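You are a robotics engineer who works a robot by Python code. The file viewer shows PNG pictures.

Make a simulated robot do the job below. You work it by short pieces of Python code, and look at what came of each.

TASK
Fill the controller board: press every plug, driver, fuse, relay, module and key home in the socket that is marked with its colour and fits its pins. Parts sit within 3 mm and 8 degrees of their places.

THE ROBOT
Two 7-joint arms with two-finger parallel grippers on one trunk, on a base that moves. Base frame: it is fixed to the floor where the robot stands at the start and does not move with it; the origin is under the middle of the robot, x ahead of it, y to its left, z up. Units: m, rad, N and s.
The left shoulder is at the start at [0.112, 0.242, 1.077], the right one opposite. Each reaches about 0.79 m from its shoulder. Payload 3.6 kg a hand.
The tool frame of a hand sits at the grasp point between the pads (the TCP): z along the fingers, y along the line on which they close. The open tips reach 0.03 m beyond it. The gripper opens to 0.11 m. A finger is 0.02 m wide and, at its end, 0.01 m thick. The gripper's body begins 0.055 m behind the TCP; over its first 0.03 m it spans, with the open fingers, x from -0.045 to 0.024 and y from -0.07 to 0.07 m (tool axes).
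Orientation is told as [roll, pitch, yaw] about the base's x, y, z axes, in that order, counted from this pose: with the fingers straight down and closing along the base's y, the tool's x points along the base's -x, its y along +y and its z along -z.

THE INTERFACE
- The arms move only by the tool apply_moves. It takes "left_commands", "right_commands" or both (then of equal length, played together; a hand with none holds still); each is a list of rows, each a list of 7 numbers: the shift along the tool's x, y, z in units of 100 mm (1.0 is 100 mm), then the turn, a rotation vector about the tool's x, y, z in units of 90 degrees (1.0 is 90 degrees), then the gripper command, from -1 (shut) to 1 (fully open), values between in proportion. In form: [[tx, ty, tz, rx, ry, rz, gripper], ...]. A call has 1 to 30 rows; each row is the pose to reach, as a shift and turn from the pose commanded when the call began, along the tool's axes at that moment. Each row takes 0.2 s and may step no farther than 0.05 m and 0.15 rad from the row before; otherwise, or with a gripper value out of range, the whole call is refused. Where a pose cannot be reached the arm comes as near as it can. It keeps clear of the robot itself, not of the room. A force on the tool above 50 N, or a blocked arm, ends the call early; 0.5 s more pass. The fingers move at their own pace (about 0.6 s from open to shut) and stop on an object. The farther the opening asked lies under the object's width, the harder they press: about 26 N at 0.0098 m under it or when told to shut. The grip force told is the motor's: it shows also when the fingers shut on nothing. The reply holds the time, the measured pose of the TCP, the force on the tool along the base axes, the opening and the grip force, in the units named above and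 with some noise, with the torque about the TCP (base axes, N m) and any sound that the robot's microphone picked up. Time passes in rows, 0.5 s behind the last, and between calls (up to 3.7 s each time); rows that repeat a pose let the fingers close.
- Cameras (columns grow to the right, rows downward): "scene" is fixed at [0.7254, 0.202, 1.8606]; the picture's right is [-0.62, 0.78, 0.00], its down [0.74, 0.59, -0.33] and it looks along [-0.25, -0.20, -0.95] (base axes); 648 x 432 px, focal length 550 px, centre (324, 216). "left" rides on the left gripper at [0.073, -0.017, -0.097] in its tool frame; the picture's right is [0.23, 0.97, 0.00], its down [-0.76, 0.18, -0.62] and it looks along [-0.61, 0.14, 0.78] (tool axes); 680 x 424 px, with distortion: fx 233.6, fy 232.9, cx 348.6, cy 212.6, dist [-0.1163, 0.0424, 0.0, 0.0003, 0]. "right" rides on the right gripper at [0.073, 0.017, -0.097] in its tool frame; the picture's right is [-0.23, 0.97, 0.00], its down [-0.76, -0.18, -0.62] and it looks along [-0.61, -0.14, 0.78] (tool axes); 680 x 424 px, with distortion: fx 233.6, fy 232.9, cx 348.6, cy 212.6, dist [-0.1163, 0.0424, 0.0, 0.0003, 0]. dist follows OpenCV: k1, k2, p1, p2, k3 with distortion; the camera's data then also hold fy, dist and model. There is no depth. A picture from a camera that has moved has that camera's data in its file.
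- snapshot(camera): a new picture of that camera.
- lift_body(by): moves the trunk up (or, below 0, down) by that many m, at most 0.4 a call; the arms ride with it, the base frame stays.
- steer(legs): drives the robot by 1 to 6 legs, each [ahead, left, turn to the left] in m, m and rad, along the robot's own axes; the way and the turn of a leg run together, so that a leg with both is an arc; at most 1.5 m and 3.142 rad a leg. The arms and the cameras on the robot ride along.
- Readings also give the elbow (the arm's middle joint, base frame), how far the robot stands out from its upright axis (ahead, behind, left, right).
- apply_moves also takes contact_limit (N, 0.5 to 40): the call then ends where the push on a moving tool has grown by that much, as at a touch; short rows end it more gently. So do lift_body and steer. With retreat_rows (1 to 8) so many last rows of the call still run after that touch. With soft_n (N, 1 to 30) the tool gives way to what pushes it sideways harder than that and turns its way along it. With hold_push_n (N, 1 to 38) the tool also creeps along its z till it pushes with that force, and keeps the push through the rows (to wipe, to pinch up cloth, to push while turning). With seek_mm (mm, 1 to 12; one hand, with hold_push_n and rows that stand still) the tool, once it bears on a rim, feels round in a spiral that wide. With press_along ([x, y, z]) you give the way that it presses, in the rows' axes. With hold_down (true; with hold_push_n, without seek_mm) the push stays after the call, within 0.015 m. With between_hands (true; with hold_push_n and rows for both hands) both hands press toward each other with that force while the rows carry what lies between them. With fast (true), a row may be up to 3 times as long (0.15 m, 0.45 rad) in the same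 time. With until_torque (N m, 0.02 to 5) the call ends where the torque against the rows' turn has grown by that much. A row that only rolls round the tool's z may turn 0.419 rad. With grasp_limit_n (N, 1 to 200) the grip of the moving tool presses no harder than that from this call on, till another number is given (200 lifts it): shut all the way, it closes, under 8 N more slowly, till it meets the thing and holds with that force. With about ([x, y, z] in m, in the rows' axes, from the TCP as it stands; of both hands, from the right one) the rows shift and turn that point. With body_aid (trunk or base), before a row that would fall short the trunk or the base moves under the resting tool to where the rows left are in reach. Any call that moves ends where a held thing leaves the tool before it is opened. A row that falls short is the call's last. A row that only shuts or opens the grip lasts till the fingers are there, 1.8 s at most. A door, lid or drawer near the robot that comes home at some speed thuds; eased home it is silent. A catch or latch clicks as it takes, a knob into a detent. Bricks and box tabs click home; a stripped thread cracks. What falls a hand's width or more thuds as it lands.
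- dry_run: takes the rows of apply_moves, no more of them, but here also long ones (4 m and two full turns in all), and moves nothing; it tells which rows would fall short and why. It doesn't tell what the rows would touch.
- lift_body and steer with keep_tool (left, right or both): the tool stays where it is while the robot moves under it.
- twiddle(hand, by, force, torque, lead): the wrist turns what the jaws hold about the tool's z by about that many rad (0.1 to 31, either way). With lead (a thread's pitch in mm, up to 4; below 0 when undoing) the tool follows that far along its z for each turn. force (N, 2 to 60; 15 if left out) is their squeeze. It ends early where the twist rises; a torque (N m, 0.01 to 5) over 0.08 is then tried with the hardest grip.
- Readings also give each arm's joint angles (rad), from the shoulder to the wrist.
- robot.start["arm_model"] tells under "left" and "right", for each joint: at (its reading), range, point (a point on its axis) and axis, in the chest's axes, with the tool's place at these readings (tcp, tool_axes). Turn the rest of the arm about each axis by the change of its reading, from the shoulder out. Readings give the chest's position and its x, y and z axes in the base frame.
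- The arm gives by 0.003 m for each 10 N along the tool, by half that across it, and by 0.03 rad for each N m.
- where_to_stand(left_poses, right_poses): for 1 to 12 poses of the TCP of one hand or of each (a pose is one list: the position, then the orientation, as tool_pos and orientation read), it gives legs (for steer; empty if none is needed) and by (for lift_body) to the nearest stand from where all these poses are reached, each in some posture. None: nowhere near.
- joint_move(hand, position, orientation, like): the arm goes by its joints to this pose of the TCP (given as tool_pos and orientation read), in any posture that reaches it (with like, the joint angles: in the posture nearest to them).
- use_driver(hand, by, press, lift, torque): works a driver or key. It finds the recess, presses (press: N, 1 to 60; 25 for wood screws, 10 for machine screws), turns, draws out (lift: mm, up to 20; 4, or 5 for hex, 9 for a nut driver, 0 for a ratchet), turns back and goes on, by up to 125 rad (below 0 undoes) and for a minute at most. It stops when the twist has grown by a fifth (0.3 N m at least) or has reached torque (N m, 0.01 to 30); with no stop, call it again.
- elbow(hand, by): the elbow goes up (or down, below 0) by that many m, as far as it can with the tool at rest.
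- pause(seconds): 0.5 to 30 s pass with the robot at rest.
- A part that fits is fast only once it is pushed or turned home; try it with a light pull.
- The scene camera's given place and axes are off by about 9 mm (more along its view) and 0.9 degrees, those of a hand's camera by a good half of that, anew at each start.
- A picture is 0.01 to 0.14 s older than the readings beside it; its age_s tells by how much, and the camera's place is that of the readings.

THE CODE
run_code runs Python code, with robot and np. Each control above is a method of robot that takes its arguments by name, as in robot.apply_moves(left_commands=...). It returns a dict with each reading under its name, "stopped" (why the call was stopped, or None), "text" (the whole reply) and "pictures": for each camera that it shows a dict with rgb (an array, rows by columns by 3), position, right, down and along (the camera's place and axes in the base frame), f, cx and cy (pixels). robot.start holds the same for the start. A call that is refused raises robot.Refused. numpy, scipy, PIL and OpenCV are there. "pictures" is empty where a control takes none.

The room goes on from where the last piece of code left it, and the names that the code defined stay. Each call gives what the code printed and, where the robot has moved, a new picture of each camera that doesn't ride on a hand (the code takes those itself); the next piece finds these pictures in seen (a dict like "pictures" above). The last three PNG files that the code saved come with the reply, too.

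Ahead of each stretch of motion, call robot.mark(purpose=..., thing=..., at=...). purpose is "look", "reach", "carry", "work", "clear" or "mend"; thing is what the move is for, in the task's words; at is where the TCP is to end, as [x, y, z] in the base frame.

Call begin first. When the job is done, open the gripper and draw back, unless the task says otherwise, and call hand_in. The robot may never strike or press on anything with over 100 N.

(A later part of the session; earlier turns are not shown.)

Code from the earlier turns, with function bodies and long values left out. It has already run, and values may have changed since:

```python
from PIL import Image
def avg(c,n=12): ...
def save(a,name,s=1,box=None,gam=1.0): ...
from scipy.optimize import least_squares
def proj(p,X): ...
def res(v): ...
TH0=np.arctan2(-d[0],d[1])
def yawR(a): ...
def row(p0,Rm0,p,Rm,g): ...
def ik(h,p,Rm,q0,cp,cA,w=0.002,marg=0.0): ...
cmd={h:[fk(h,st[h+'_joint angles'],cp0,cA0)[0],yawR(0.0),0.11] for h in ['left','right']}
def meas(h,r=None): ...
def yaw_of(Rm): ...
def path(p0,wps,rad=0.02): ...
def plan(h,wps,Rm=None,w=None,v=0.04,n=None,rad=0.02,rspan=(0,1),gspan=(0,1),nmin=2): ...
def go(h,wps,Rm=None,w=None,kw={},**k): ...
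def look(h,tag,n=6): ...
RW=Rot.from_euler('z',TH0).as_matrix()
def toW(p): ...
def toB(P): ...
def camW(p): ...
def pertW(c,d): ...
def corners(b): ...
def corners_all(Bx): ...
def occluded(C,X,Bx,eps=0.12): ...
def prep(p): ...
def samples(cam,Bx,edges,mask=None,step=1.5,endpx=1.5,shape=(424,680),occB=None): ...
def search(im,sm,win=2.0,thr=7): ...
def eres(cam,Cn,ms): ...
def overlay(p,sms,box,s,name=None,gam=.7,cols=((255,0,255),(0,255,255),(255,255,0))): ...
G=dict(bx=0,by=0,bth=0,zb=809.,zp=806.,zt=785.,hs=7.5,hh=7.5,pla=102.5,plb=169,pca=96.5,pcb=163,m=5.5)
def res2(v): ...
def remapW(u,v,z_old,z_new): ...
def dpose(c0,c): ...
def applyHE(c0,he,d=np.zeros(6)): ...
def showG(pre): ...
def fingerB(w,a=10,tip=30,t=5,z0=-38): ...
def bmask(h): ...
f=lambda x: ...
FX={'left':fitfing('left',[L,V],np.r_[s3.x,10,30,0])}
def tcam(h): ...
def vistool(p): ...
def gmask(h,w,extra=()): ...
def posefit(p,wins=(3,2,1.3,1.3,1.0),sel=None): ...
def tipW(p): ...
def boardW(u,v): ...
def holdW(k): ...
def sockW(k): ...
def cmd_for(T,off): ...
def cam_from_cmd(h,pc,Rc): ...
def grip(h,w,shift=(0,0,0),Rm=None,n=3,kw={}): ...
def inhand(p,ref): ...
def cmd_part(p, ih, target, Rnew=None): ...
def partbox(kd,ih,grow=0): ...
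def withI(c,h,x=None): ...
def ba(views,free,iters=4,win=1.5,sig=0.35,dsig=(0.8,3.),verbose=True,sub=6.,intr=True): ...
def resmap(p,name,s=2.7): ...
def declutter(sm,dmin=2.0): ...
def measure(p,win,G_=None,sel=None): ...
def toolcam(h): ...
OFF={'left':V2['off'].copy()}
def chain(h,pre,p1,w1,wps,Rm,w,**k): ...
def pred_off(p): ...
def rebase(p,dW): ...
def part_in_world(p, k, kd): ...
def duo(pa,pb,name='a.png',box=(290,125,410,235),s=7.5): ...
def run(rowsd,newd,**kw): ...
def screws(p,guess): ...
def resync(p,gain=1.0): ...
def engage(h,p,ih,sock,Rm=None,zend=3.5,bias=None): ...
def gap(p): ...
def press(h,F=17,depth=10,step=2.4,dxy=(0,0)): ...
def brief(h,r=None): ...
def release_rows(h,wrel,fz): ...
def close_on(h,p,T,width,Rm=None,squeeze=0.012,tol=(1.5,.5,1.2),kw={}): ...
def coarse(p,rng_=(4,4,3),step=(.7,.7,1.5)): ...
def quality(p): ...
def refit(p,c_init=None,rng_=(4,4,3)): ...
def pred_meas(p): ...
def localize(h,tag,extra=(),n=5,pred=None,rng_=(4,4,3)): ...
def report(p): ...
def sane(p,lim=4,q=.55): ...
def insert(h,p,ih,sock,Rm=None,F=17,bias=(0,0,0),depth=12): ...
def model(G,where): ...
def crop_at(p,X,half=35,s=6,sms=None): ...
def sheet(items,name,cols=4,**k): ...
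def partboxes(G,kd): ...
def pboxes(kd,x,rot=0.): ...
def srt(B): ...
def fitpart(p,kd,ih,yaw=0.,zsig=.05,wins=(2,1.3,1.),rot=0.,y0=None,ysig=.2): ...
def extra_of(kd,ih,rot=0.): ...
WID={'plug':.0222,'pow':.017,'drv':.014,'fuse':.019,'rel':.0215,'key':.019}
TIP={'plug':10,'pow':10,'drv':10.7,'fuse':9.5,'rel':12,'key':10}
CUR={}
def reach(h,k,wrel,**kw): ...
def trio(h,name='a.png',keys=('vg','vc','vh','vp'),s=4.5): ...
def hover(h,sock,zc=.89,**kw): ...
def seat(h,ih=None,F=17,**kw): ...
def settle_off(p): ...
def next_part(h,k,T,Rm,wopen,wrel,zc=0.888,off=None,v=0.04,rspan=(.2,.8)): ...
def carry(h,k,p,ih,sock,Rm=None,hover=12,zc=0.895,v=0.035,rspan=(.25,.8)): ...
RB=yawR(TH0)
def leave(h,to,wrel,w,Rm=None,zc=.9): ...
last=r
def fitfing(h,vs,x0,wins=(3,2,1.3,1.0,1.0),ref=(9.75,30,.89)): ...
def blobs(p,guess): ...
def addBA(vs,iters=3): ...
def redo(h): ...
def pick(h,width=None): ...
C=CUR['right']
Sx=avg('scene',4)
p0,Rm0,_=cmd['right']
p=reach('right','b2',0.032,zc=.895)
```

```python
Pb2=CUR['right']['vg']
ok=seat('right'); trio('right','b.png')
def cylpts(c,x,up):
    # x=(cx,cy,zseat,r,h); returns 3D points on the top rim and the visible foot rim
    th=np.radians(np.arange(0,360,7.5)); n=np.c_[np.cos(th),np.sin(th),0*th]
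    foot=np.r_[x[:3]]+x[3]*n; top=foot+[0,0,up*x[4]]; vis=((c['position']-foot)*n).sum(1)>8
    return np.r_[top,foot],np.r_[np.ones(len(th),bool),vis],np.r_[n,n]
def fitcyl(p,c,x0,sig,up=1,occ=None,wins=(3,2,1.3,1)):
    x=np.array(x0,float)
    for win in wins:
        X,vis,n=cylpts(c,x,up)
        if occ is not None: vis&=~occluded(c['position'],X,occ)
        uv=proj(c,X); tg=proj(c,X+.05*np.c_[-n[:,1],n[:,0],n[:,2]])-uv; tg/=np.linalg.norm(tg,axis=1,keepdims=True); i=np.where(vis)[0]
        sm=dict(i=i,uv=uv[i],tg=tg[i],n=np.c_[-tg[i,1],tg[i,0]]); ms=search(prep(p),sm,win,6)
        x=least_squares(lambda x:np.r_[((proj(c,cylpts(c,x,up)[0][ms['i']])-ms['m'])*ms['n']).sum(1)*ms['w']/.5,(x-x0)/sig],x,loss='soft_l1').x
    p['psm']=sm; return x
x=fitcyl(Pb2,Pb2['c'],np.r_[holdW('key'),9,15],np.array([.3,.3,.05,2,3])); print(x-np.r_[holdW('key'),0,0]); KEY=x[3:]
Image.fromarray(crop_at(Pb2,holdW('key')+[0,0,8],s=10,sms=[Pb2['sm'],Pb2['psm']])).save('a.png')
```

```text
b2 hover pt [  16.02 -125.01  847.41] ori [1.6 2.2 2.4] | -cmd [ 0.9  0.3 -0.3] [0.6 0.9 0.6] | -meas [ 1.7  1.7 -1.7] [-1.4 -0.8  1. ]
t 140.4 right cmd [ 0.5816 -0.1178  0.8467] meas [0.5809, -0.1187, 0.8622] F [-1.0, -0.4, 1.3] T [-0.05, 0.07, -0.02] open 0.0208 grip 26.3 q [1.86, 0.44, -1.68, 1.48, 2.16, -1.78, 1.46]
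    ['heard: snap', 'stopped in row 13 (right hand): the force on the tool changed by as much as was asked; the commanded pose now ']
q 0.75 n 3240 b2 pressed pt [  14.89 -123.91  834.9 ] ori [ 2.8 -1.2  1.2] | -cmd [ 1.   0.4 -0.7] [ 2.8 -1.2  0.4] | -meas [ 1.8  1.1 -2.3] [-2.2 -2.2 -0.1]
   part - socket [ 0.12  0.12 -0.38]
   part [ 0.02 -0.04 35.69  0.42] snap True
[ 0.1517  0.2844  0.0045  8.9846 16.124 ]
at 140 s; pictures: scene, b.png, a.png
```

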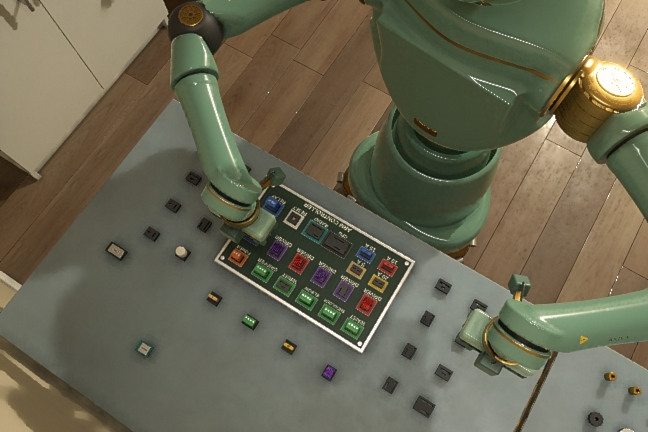

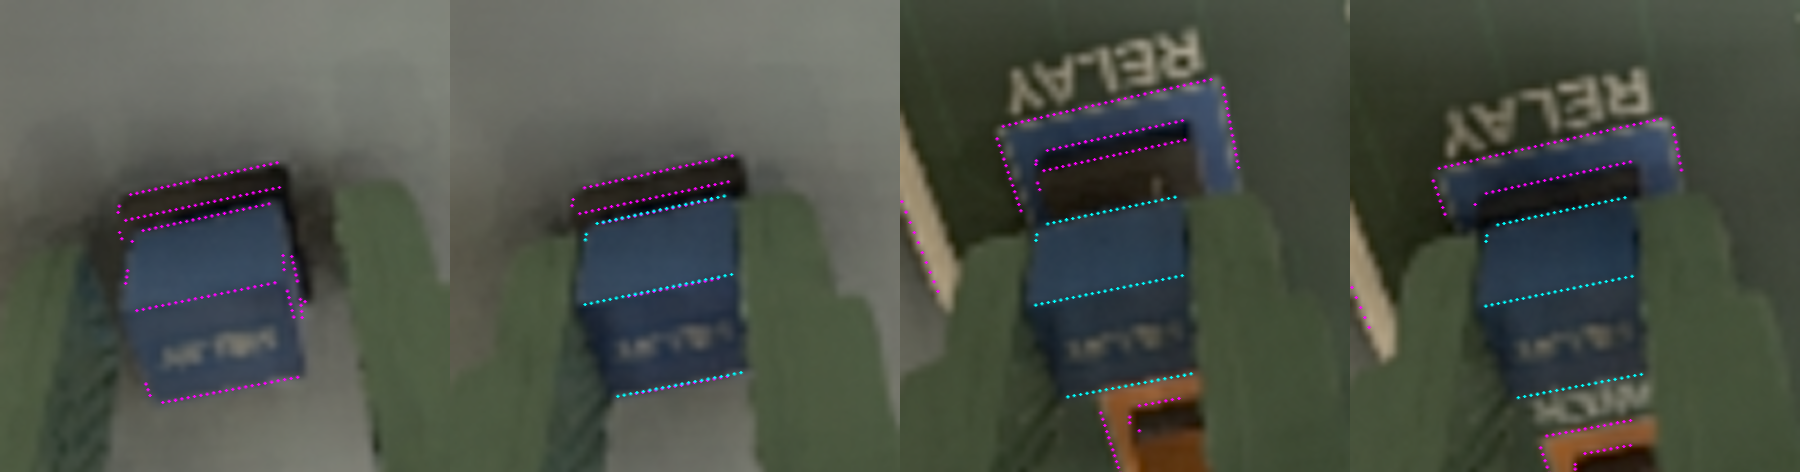

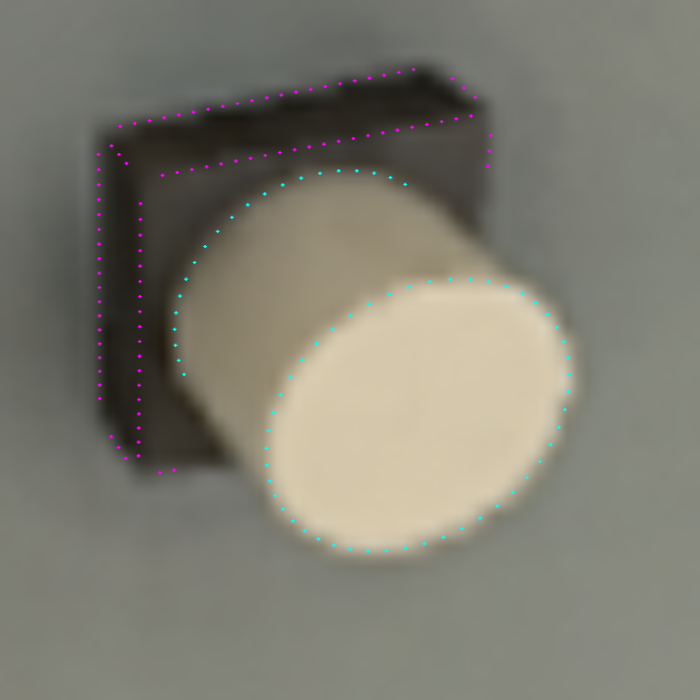

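```python
_fitpart=fitpart
def fitpart(p,kd,ih,**k):
    if kd!='key': return _fitpart(p,kd,ih,**k)
    h=p['hand']; w=p['read'][h+'_opening']*1000+FX[h][8]; fb=np.array([[0,sg*(w/2+4.7),0,10.5,5.,-60,30.5] for sg in(-1,1)])
    x=fitcyl(p,tcam(h),np.r_[ih[0],0,ih[2],KEY],np.array([1,.2,.05,.05,.05]),up=-1,occ=fb,wins=(2,1.3,1)); return np.r_[x[:3],0]
WID['key']=.018; TIP['key']=9.7
p=reach('right','key',0.032,zc=.895); overlay(p,[p['sm']],(100,40,620,330),3.5,'b.png'); addBA([p]); report(p)
pick('right'); C=CUR['right']; C['ih'][0]=C['fit'][0]; hover('right','reset',zc=.902); trio('right',s=6)
```

```text
t 142.9 right cmd [ 0.6928 -0.2057  0.8405] meas [0.6911, -0.2074, 0.8417] F [0.8, 0.0, -0.8] T [0.01, 0.02, -0.03] open 0.032 grip 0.1 q [1.76, 0.3, -1.57, 0.74, 2.12, -1.82, 0.9]
q 0.74 n 1331 key grasp pt [ 114.08 -225.23  814.87] ori [3.  0.5 1.4] | -cmd [-0.  -0.5 -0.6] [3.  0.5 0.5] | -meas [ 2.   0.8 -1.8] [-2.  -2.5  0. ]
   tips - holder [-0.71  0.21  9.36]
key grasp pt [ 114.14 -225.21  814.94] ori [ 2.9 -0.6  1.5] | -cmd [ 0.  -0.5 -0.6] [ 2.9 -0.6  0.6] | -meas [ 2.   0.9 -1.8] [-2.1 -3.6  0.1]
key grasp pt [ 114.14 -225.21  814.94] ori [ 2.9 -0.6  1.5] | -cmd [ 0.  -0.5 -0.6] [ 1.4 -0.3  0.3] | -meas [ 2.   0.9 -1.8] [-2.1 -3.6  0.1]
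shift [ 0.73 -0.22  0.22]
t 143.6 right cmd [ 0.6928 -0.2057  0.8405] meas [0.6911, -0.2068, 0.8413] F [0.3, 1.0, 0.0] T [0.01, 0.0, 0.0] open 0.0168 grip 25.8 q [1.76, 0.3, -1.57, 0.74, 2.12, -1.82, 0.9]
q 0.77 n 1340 key closed pt [ 114.87 -225.49  815.14] ori [3.4 0.6 1.1] | -cmd [ 0.8 -0.8 -0.4] [ 2.   0.9 -0.1] | -meas [ 2.7 -0.  -1.2] [-1.6 -2.4 -0.2]
   holder in hand [-0.01  0.02 34.68] part [-0.54 -0.29 34.67  0.  ]
t 146.5 right cmd [ 0.5069 -0.0771  0.8716] meas [0.5053, -0.0794, 0.872] F [-0.1, 0.7, -0.2] T [0.0, 0.01, -0.01] open 0.0168 grip 26.0 q [1.93, 0.44, -1.72, 1.78, 2.17, -1.74, 1.74]
q 0.80 n 2764 key hover pt [-55.75 -75.46 846.47] ori [2.9 1.3 1.6] | -cmd [-0.3 -0.3 -0.1] [2.9 1.3 0.6] | -meas [ 1.7  1.7 -0.5] [-0.1 -1.7  0.2]
   part [-0.65 -0.25 34.67  0.  ] part - socket [ 0.14 -0.55 12.25]
at 147 s; pictures: scene, b.png, a.png
```

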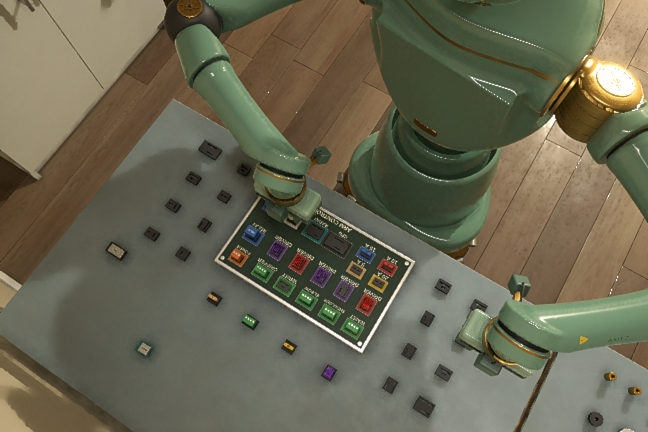

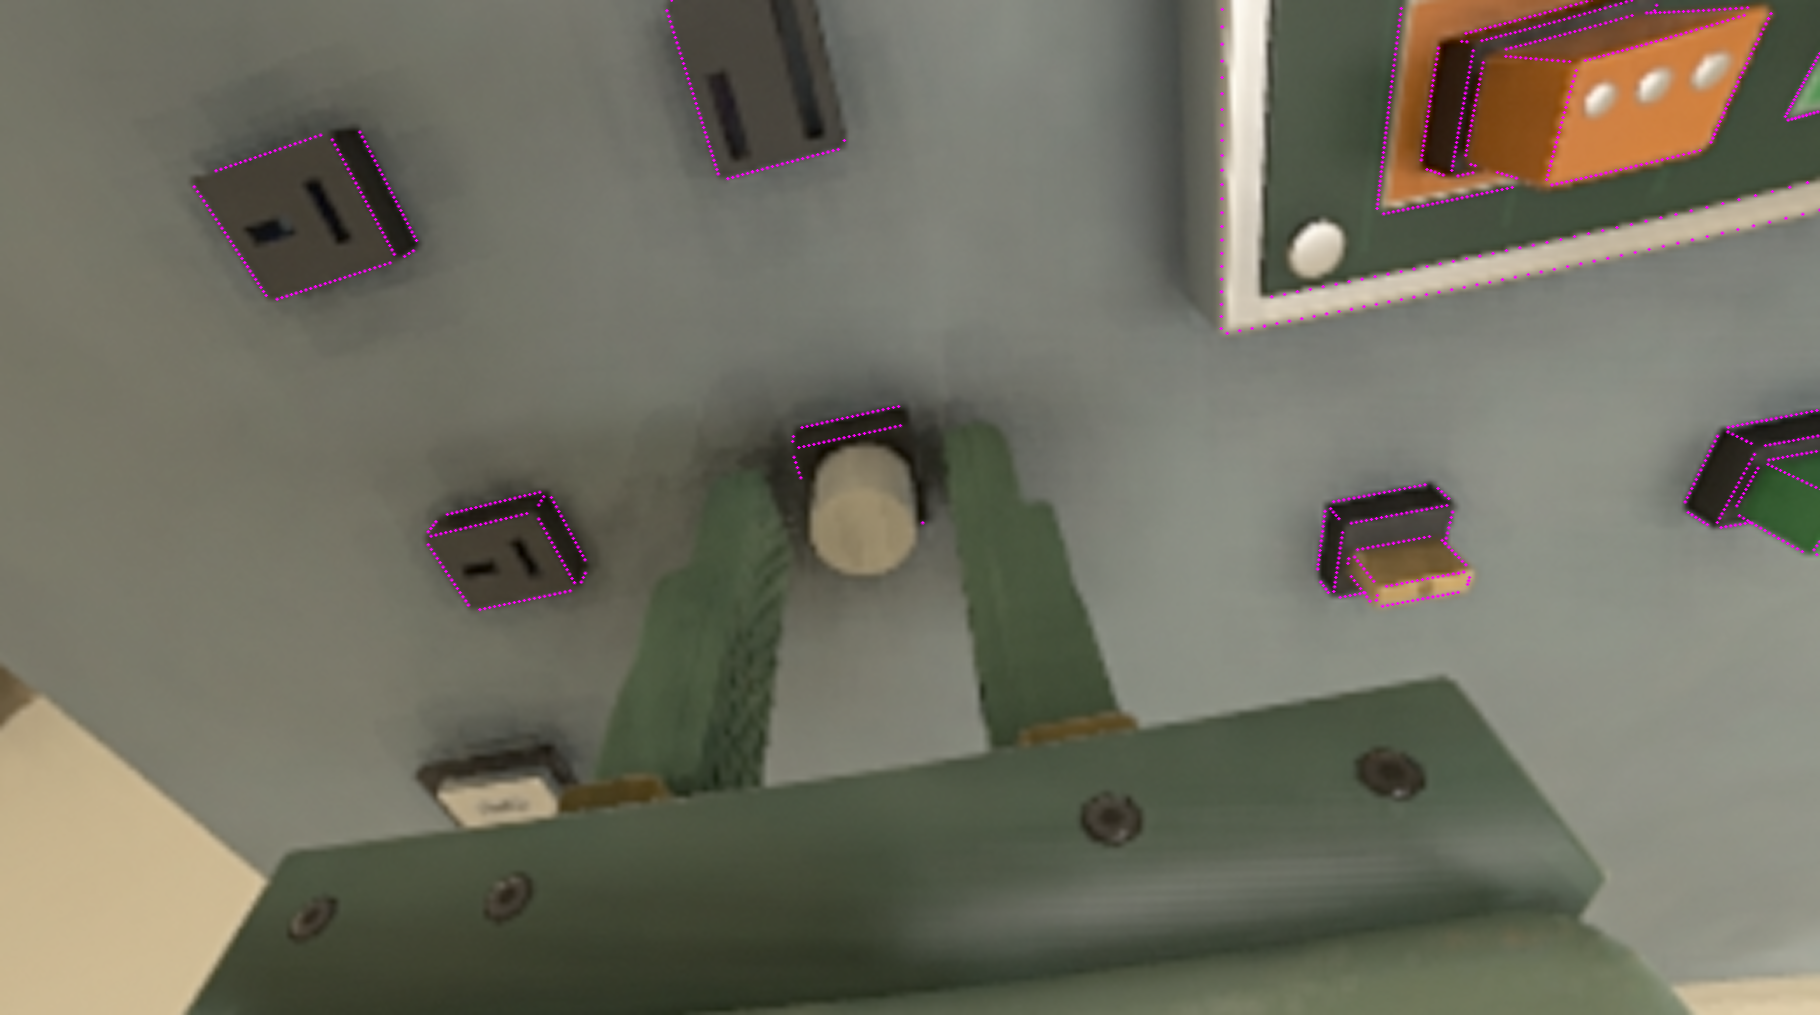

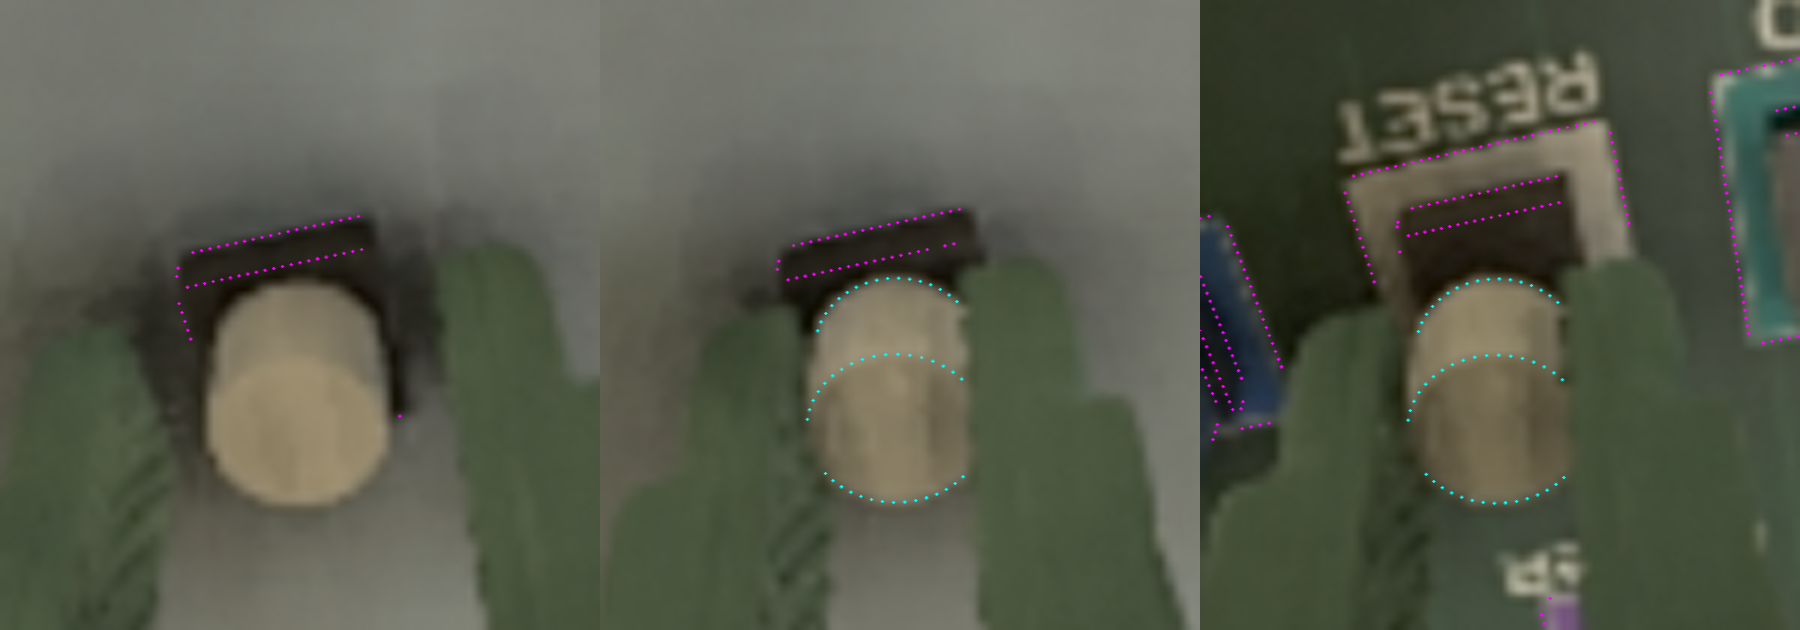

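```python
C=CUR['right']; C['ih']=np.array([-.5,-.12,34.68])
ok=seat('right'); trio('right','b.png')
```

```text
key hover pt [-55.75 -75.46 846.47] ori [2.9 1.3 1.6] | -cmd [-0.3 -0.3 -0.1] [1.2 0.5 0.2] | -meas [ 1.7  1.7 -0.5] [-0.1 -1.7  0.2]
t 149.5 right cmd [ 0.5067 -0.0764  0.8456] meas [0.5051, -0.0779, 0.8606] F [-2.5, -1.0, 3.0] T [-0.01, 0.08, -0.05] open 0.0168 grip 25.9 q [1.91, 0.44, -1.73, 1.77, 2.14, -1.72, 1.74]
    ['heard: snap', 'stopped in row 12 (right hand): the force on the tool changed by as much as was asked; the commanded pose now ']
q 0.78 n 2701 key pressed pt [-55.86 -74.65 833.74] ori [-4.8 -0.8  1.4] | -cmd [-0.2 -0.2 -0.6] [-4.8 -0.8  0.4] | -meas [ 1.5  1.2 -1.9] [ 0.2 -2.8  0. ]
   part - socket [ 0.02  0.07 -0.48]
   part [-0.63 -0.32 34.67  0.  ] snap True
at 149 s; pictures: scene, b.png
```

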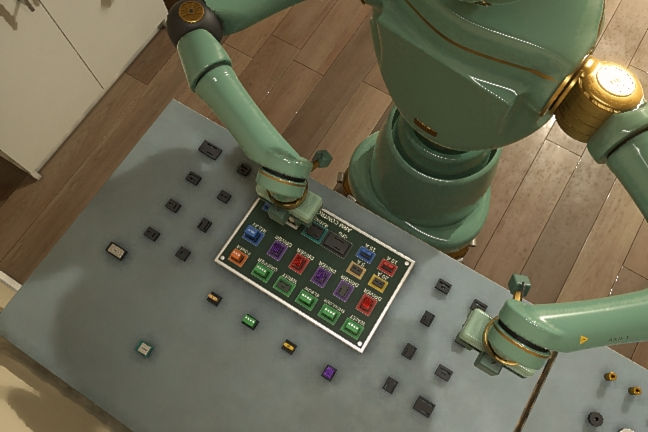

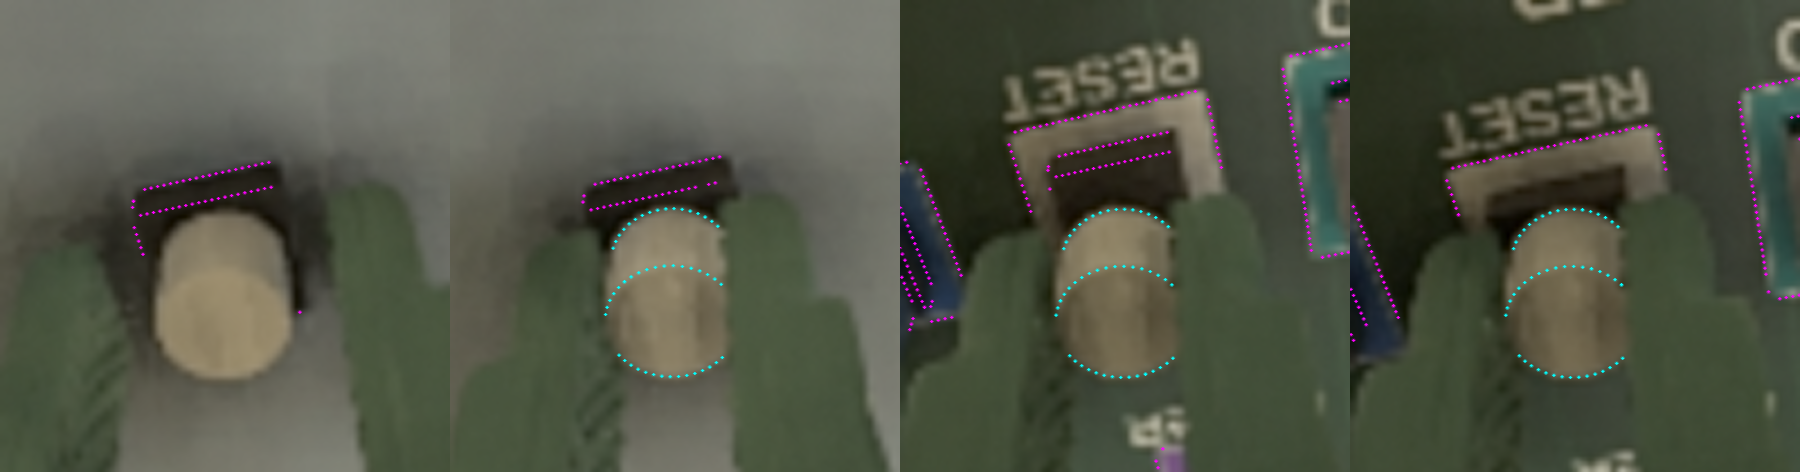

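```python
p0=cmd['right'][0]
leave('right',[p0[0]+.02,p0[1]-.03,0.925],0.028,0.0352,zc=.9)
b_old=np.array(last['robot x, y, heading'])
robot.mark(purpose='reach',thing='green plug and the far parts',at=[0.677,0.002,0.925])
r=robot.steer(legs=[[0.135,-0.048,0.26]]); last=r; print(r['text'])
```

```text
t 151.0 right cmd [ 0.5265 -0.1066  0.925 ] meas [0.5238, -0.1087, 0.9281] F [-0.6, 0.6, 0.0] T [0.0, 0.01, -0.03] open 0.0355 grip 0.0 q [2.04, 0.5, -1.7, 1.73, 2.33, -1.84, 1.67]
t: 153.6
left_tool_pos: [0.547, 0.4208, 0.9395]
left_orientation: [0.004, -0.002, 0.374]
left_contact_force: [0.6, 0.2, -0.1]
left_ft_torque: [0.01, -0.01, 0.0]
left_opening: 0.0286
left_grip_force: 0.1
left_joint angles: [2.035, 1.101, -1.648, 1.848, 2.353, -2.019, 1.536]
left_elbow: [0.2803, 0.5311, 1.1038]
right_tool_pos: [0.6741, -0.0015, 0.9282]
right_orientation: [-0.003, 0.004, 0.376]
right_contact_force: [-0.2, -0.2, 0.1]
right_ft_torque: [0.0, 0.06, 0.02]
right_opening: 0.0355
right_grip_force: 0.1
right_joint angles: [2.042, 0.501, -1.702, 1.728, 2.327, -1.836, 1.67]
right_elbow: [0.6136, -0.285, 1.1308]
trunk travel left (down, up): [-0.192, 0.571]
robot x, y, heading: [0.138, -0.0286, 0.257]
stands out: [0.579, 0.302, 0.574, 0.43]
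chest position: [0.2306, -0.0062, 1.0792]
chest axes: [[0.9335, 0.2454, -0.2614], [-0.2543, 0.9671, -0.0003], [0.2527, 0.0668, 0.9652]]
stops so far: 1, the hardest at 66 N
at 154 s; pictures: scene
```

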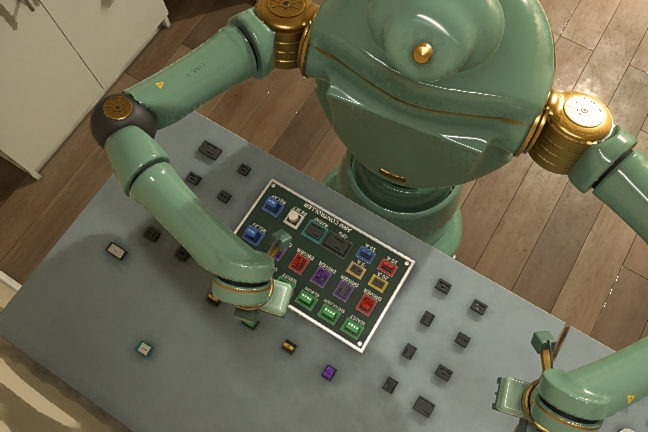

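```python
for h in('left','right'):
    pm,Rm_=meas(h); cmd[h]=[pm.copy(),Rm_,cmd[h][2]]
h='right'
p=localize(h,'after drive',rng_=(9,9,4.5)); PD=p
overlay(p,[p['sm']],(0,0,680,330),2.7,'a.png')
if p['q']>.6:
    resync(p,1.0); cmd[h][0]=cmd[h][0]+RW@p['off']/1000; OFF[h]=np.zeros(3); print(cmd[h][0])
p0,Rm0,_=cmd[h]
T=[toB(holdW('g4')),toB(sockW('wrist')),toB(holdW('p2')),toB(sockW('d2')),toB(holdW('fy')),toB(sockW('f20')),toB(holdW('ft')),toB(sockW('f5')),np.array([.771,-.31,.803]),toB(sockW('cpu')),np.array([.875,-.135,.803]),toB(sockW('radio'))]
for i in(0,4,8):
    rows=[]
    for t_ in T[i:i+4]: rows+=[row(p0,Rm0,np.r_[t_[:2],.9],RB,0),row(p0,Rm0,t_+[0,0,.032],RB,0),row(p0,Rm0,np.r_[t_[:2],.9],RB,0)]
    print(i,robot.dry_run(right_commands=rows)['text'])
```

```text
q 0.83 n 2525 after drive pt [121.45 -18.25 901.21] ori [ -4.7   1.6 257.9] | -cmd [ 2.1  1.6 -2. ] [-1.  -2.8 -0.4] | -meas [ 2.1  1.6 -2. ] [-1.  -2.8 -0.4]
after drive pt [121.45 -18.25 901.21] ori [ -4.7   1.6 257.9] | -cmd [ 2.   1.6 -2. ] [-0. -0. -0.] | -meas [ 2.1  1.6 -2. ] [-1.  -2.8 -0.4]
[0.6759 0.0003 0.9262]
0 every row is in reach
4 every row is in reach
8 every row is in reach
at 154 s; pictures: scene, a.png
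```

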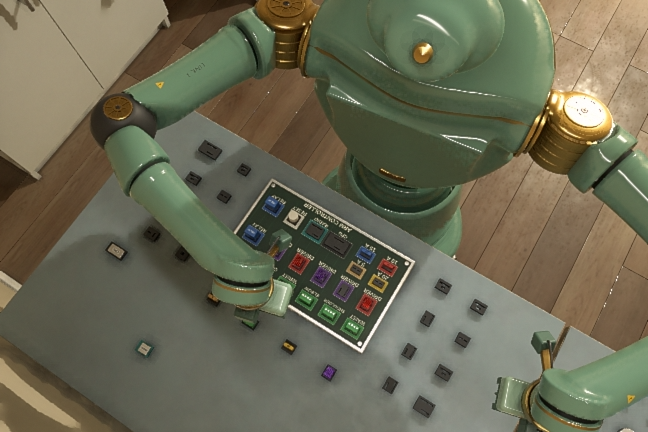

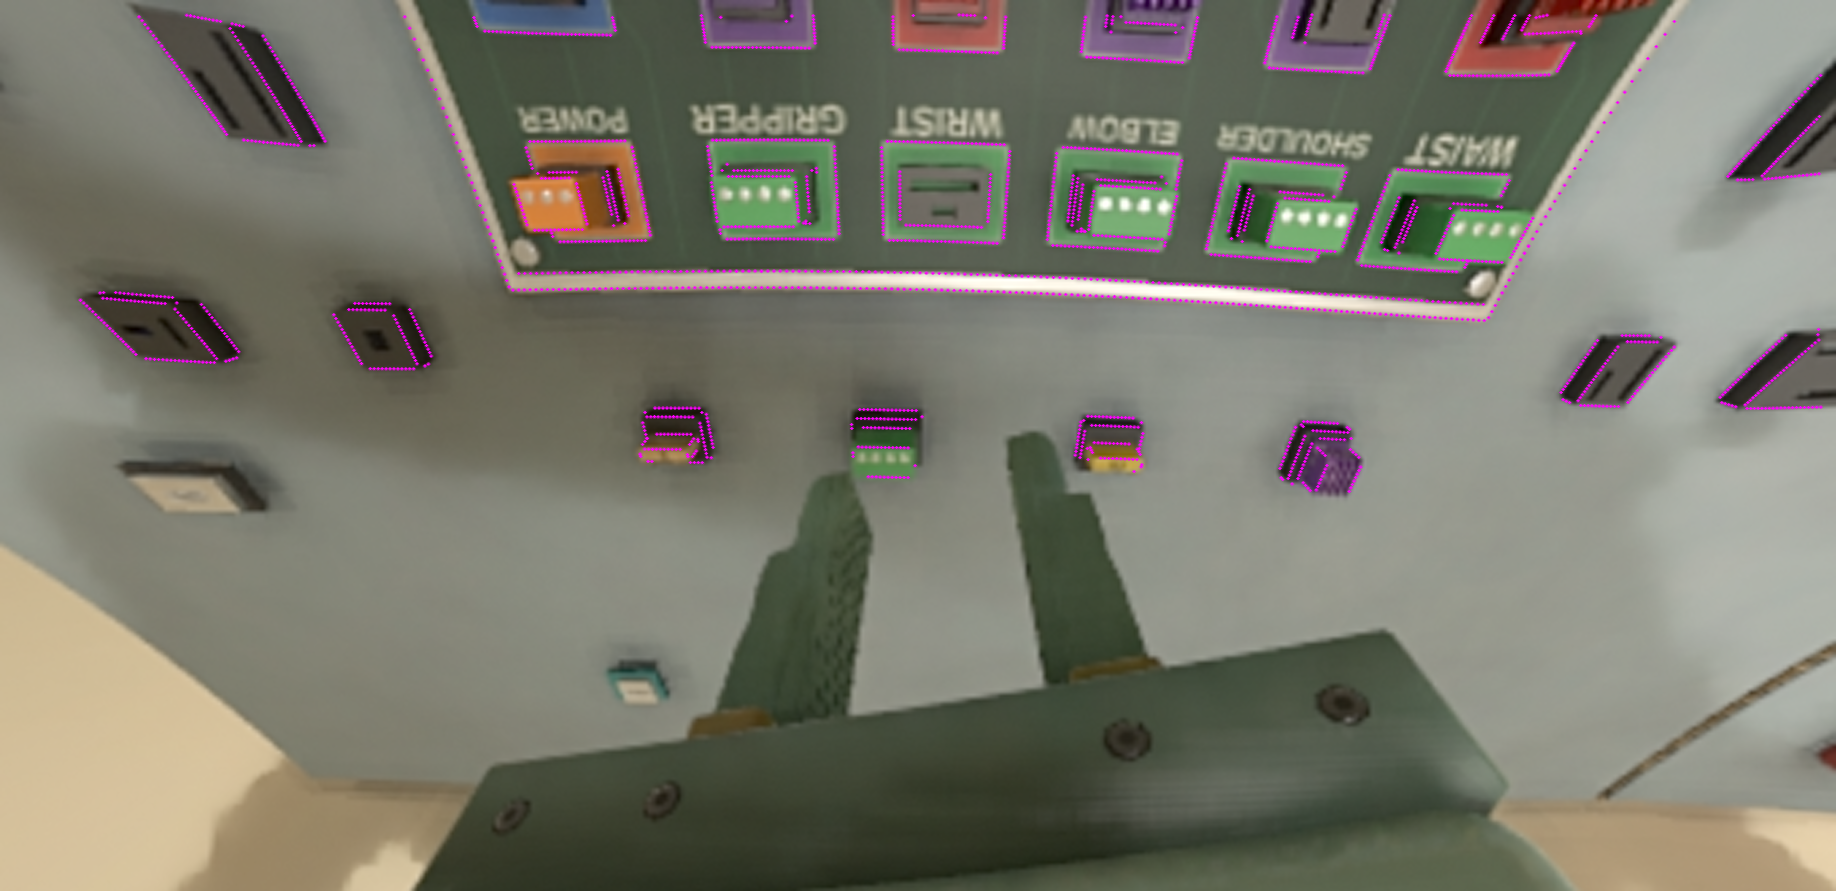

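```python
addBA([PD],2)
RB=yawR(TH0+G['bth']/1000); pg=cmd_for(holdW('g4')+[0,0,10.3],OFF['right'])
robot.mark(purpose='reach',thing='green plug',at=[float(x) for x in pg])
go('right',[pg+[0,0,.04],pg],RB,0.0355,v=.03,rspan=(0,.65))
p=localize('right','g4 grasp'); sane(p); print(tipW(p)-holdW('g4')); CUR['right']=dict(k='g4',kd='plug',vg=p)
overlay(p,[p['sm']],(0,0,680,330),2.7,'b.png'); addBA([p],2); report(p)
pick('right'); hover('right','wrist',zc=.893); trio('right',s=6)
```

```text
t 155.0 right cmd [ 0.7114 -0.0149  0.8408] meas [0.709, -0.0159, 0.8416] F [-0.3, 0.2, -0.4] T [0.03, 0.03, 0.02] open 0.0355 grip 0.0 q [1.88, 0.51, -1.76, 1.61, 2.11, -1.68, 1.74]
q 0.61 n 1483 g4 grasp pt [155.06 -37.37 814.55] ori [-4.1 -0.7  4.2] | -cmd [ 0.1  0.  -1.2] [-4.1 -0.7  3.2] | -meas [ 2.7  0.8 -2.1] [-1.1 -3.7 -0.2]
[0.1291 0.0162 9.0739]
g4 grasp pt [155.01 -37.31 814.6 ] ori [-4.1 -1.3  4.7] | -cmd [ 0.1  0.1 -1.2] [-4.1 -1.4  3.7] | -meas [ 2.7  0.9 -2. ] [-1.  -4.4  0.3]
g4 grasp pt [155.01 -37.31 814.6 ] ori [-4.1 -1.3  4.7] | -cmd [ 0.1  0.1 -1.2] [-2.  -0.7  1.8] | -meas [ 2.7  0.9 -2. ] [-1.  -4.4  0.3]
shift [-0.12 -0.05  0.58]
t 155.8 right cmd [ 0.7114 -0.0149  0.8408] meas [0.7104, -0.0165, 0.8412] F [-0.2, 0.0, -1.5] T [-0.03, 0.0, -0.05] open 0.0216 grip 26.2 q [1.88, 0.51, -1.76, 1.61, 2.12, -1.68, 1.74]
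q 0.64 n 1526 g4 closed pt [154.96 -37.54 815.33] ori [-4.  -3.5 -3.6] | -cmd [ 0.  -0.1 -0.4] [-2.  -2.8 -6.4] | -meas [ 1.3  1.4 -0.9] [-3.  -6.5  1.1]
   holder in hand [ 0.11  0.21 34.85] part [-0.48 -0.08 34.85 -1.4 ]
t 157.5 right cmd [ 0.6214 -0.0057  0.8718] meas [0.6207, -0.0078, 0.8736] F [0.2, 0.1, -0.8] T [0.03, 0.02, 0.03] open 0.0216 grip 25.6 q [2.0, 0.53, -1.8, 1.96, 2.15, -1.65, 2.04]
q 0.83 n 3795 g4 hover pt [ 66.5  -17.55 846.64] ori [ 1.9  0.5 -4. ] | -cmd [-0.2  0.2 -0.2] [ 1.9  0.5 -5.1] | -meas [ 0.9  2.1 -2. ] [-1.1 -1.5  0.7]
   part [-0.61 -0.01 34.85  0.13] part - socket [ 0.41  0.2  12.24]
at 158 s; pictures: scene, b.png, a.png
```

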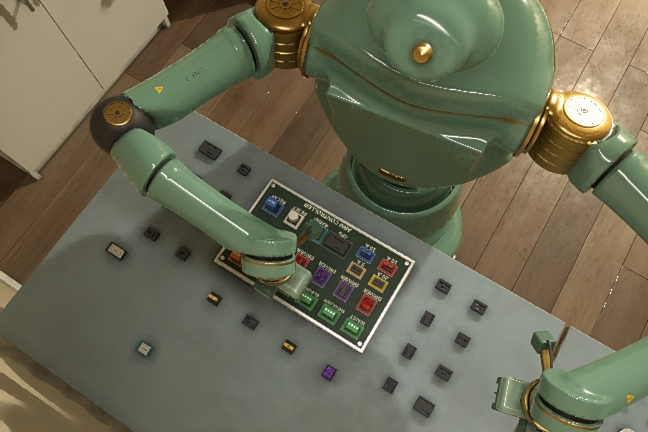

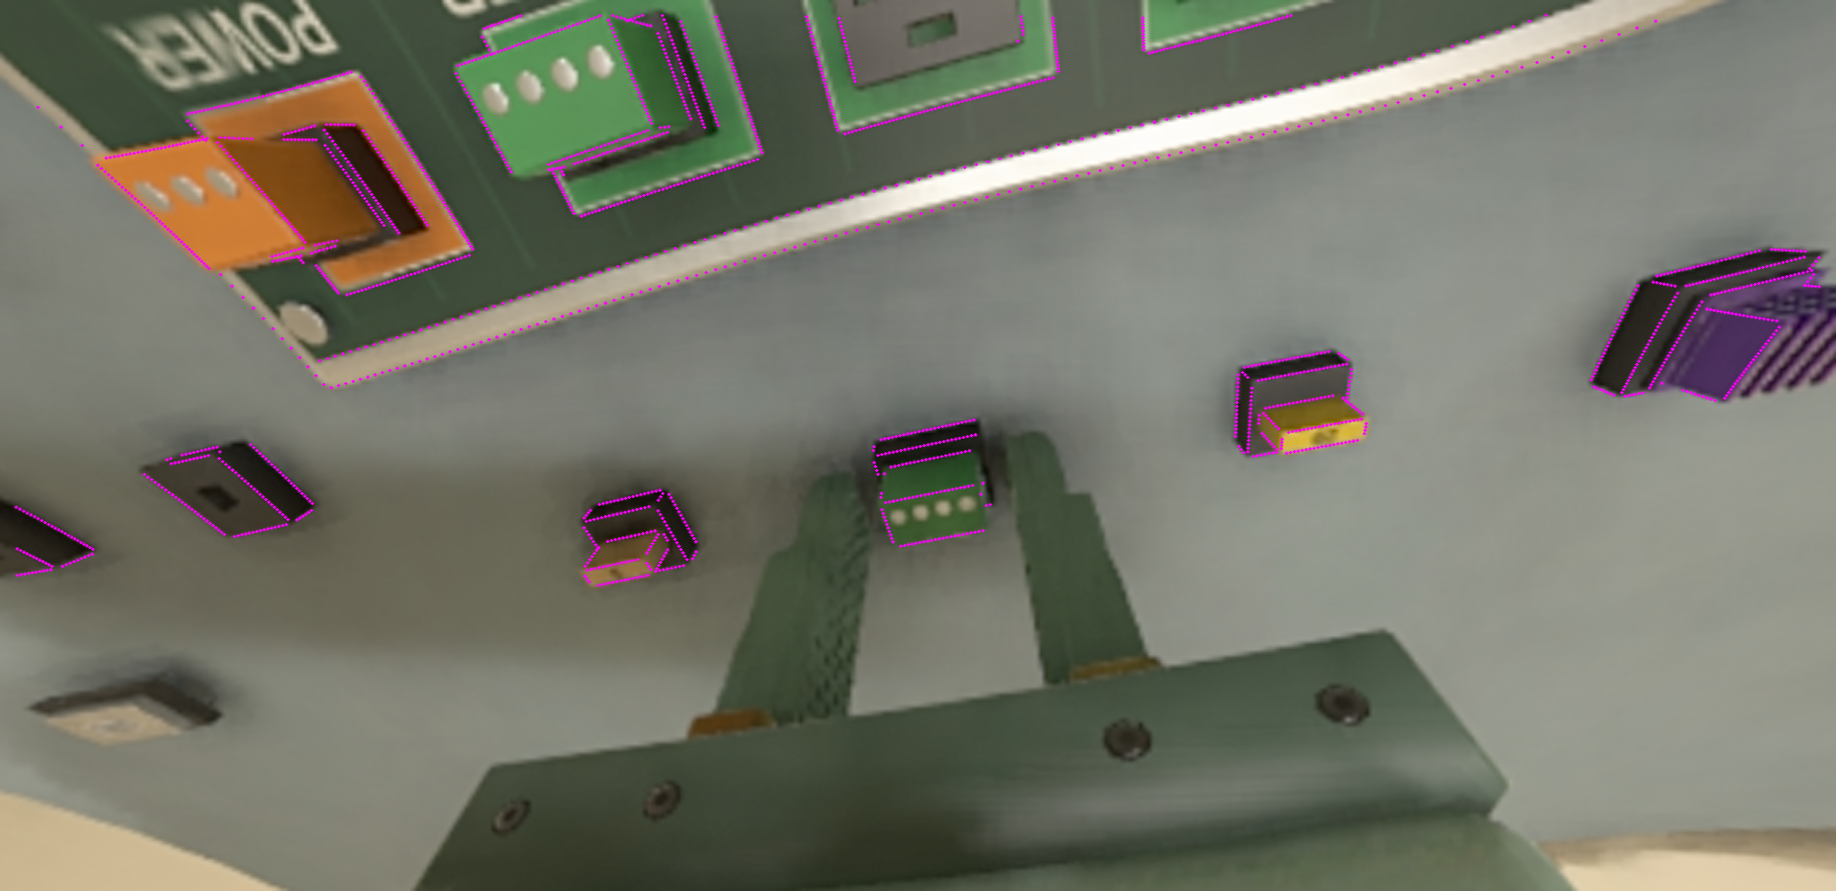

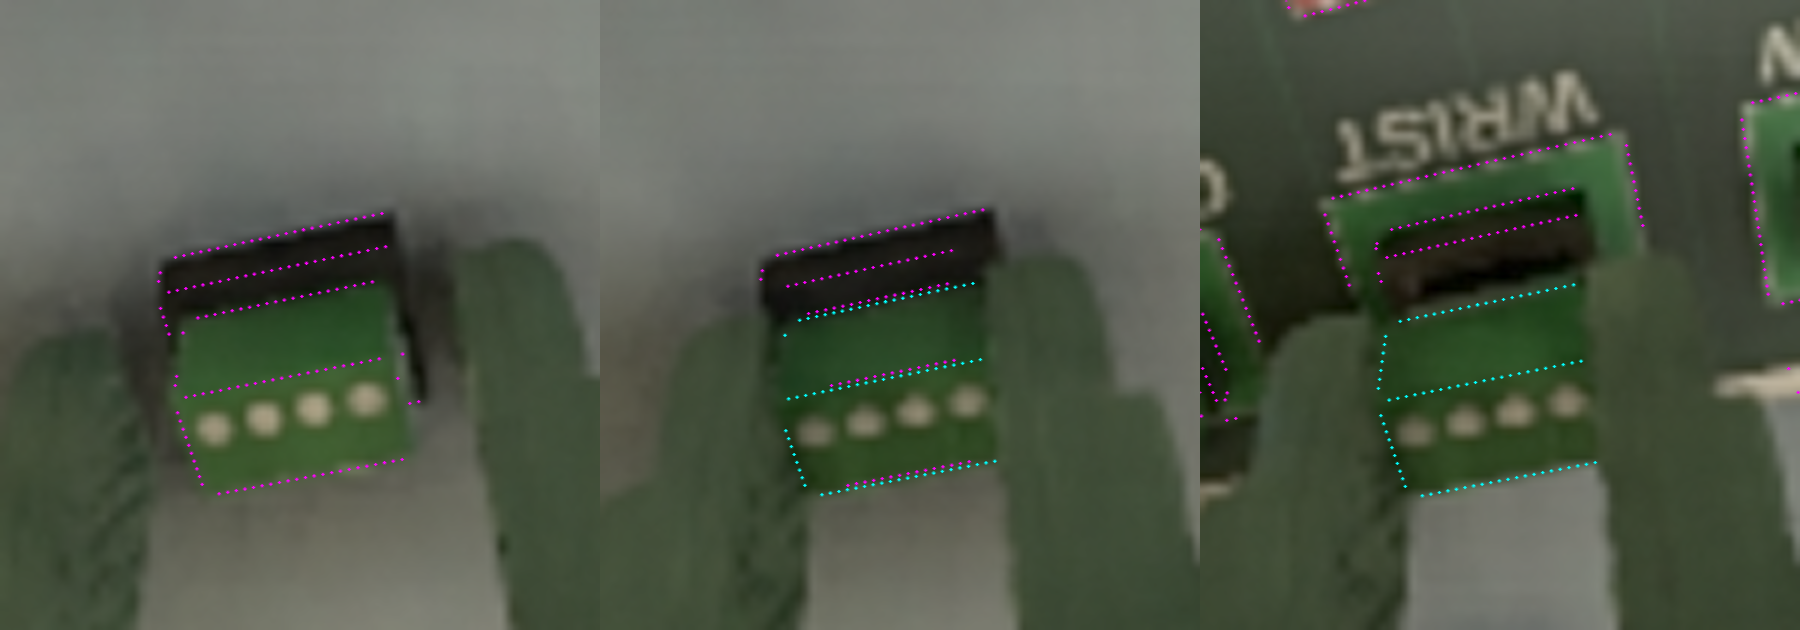

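```python
C=CUR['right']; C['ih']=np.array([-.3,-.05,34.45]); Pg4=C['vg']
ok=seat('right'); trio('right','b.png')
if ok:
    p=reach('right','p2',0.032,zc=.888); addBA([p],2); report(p); pick('right'); hover('right','d2',zc=.897); trio('right',s=6)
```

```text
g4 hover pt [ 66.5  -17.55 846.64] ori [ 1.9  0.5 -4. ] | -cmd [-0.2  0.2 -0.2] [ 0.8  0.2 -2. ] | -meas [ 0.9  2.1 -2. ] [-1.1 -1.5  0.7]
t 160.4 right cmd [ 0.6212 -0.0059  0.8458] meas [0.6196, -0.009, 0.8617] F [-0.8, -1.0, 2.8] T [-0.1, 0.03, 0.04] open 0.0216 grip 25.7 q [1.98, 0.53, -1.81, 1.95, 2.12, -1.64, 2.03]
    ['heard: snap', 'stopped in row 12 (right hand): the force on the tool changed by as much as was asked; the commanded pose now ']
q 0.82 n 3541 g4 pressed pt [ 66.51 -17.75 833.73] ori [0.4 0.4 5.5] | -cmd [ 0.1  0.1 -0.5] [0.4 0.4 4.5] | -meas [ 2.2  3.  -3. ] [-1.6 -3.6  0.2]
   part - socket [ 0.24 -0.06 -0.27]
   part [-0.37 -0.05 34.45  0.29] snap True
t 163.2 right cmd [0.6906 0.1568 0.8431] meas [0.6874, 0.1562, 0.8452] F [1.0, 0.8, 0.5] T [-0.02, 0.0, 0.02] open 0.0297 grip 0.0 q [1.86, -0.04, -1.76, 1.08, 2.2, -1.7, 1.76]
q 0.70 n 1812 p2 grasp pt [154.6  136.86 818.3 ] ori [1.5 1.6 5.1] | -cmd [0.2 1.3 0.2] [1.5 1.6 4. ] | -meas [ 3.5  1.4 -1.9] [-2.5 -0.4 -0.3]
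   tips - holder [-0.4   0.23 12.83]
p2 grasp pt [154.54 136.89 818.24] ori [1.5 1.7 5. ] | -cmd [0.2 1.3 0.2] [1.5 1.7 3.9] | -meas [ 3.4  1.5 -2. ] [-2.5 -0.3 -0.4]
p2 grasp pt [154.54 136.89 818.24] ori [1.5 1.7 5. ] | -cmd [0.2 1.3 0.2] [0.7 0.8 1.9] | -meas [ 3.4  1.5 -2. ] [-2.5 -0.3 -0.4]
shift [ 0.33 -0.25 -0.44]
t 163.8 right cmd [0.6906 0.1568 0.8431] meas [0.6871, 0.1558, 0.8456] F [0.2, 0.1, 0.6] T [-0.01, 0.02, 0.01] open 0.0127 grip 26.5 q [1.86, -0.04, -1.76, 1.09, 2.2, -1.7, 1.76]
q 0.76 n 1840 p2 closed pt [154.14 136.56 818.6 ] ori [1.8 1.4 5.3] | -cmd [-0.2  1.   0.5] [1.1 0.6 2.2] | -meas [ 3.4  1.5 -2. ] [-2.2 -0.6 -0.1]
   holder in hand [-0.74  0.06 38.09] part [-0.4  -0.   38.09 -0.25]
t 166.1 right cmd [0.5587 0.087  0.8741] meas [0.5556, 0.0855, 0.8759] F [0.1, 0.0, -0.4] T [0.02, 0.02, 0.04] open 0.0127 grip 26.5 q [2.04, 0.2, -1.8, 1.87, 2.19, -1.58, 2.24]
q 0.78 n 3759 p2 hover pt [ 14.58  82.28 850.29] ori [-1.5 -0.1 -2.7] | -cmd [-0.6  0.6  1.2] [-1.5 -0.1 -3.7] | -meas [ 2.7  1.6 -0.6] [-3.5 -4.1  1. ]
   part [-0.04 -0.01 38.09 -1.71] part - socket [ 0.6  -0.04 12.64]
at 166 s; pictures: scene, b.png, a.png
```

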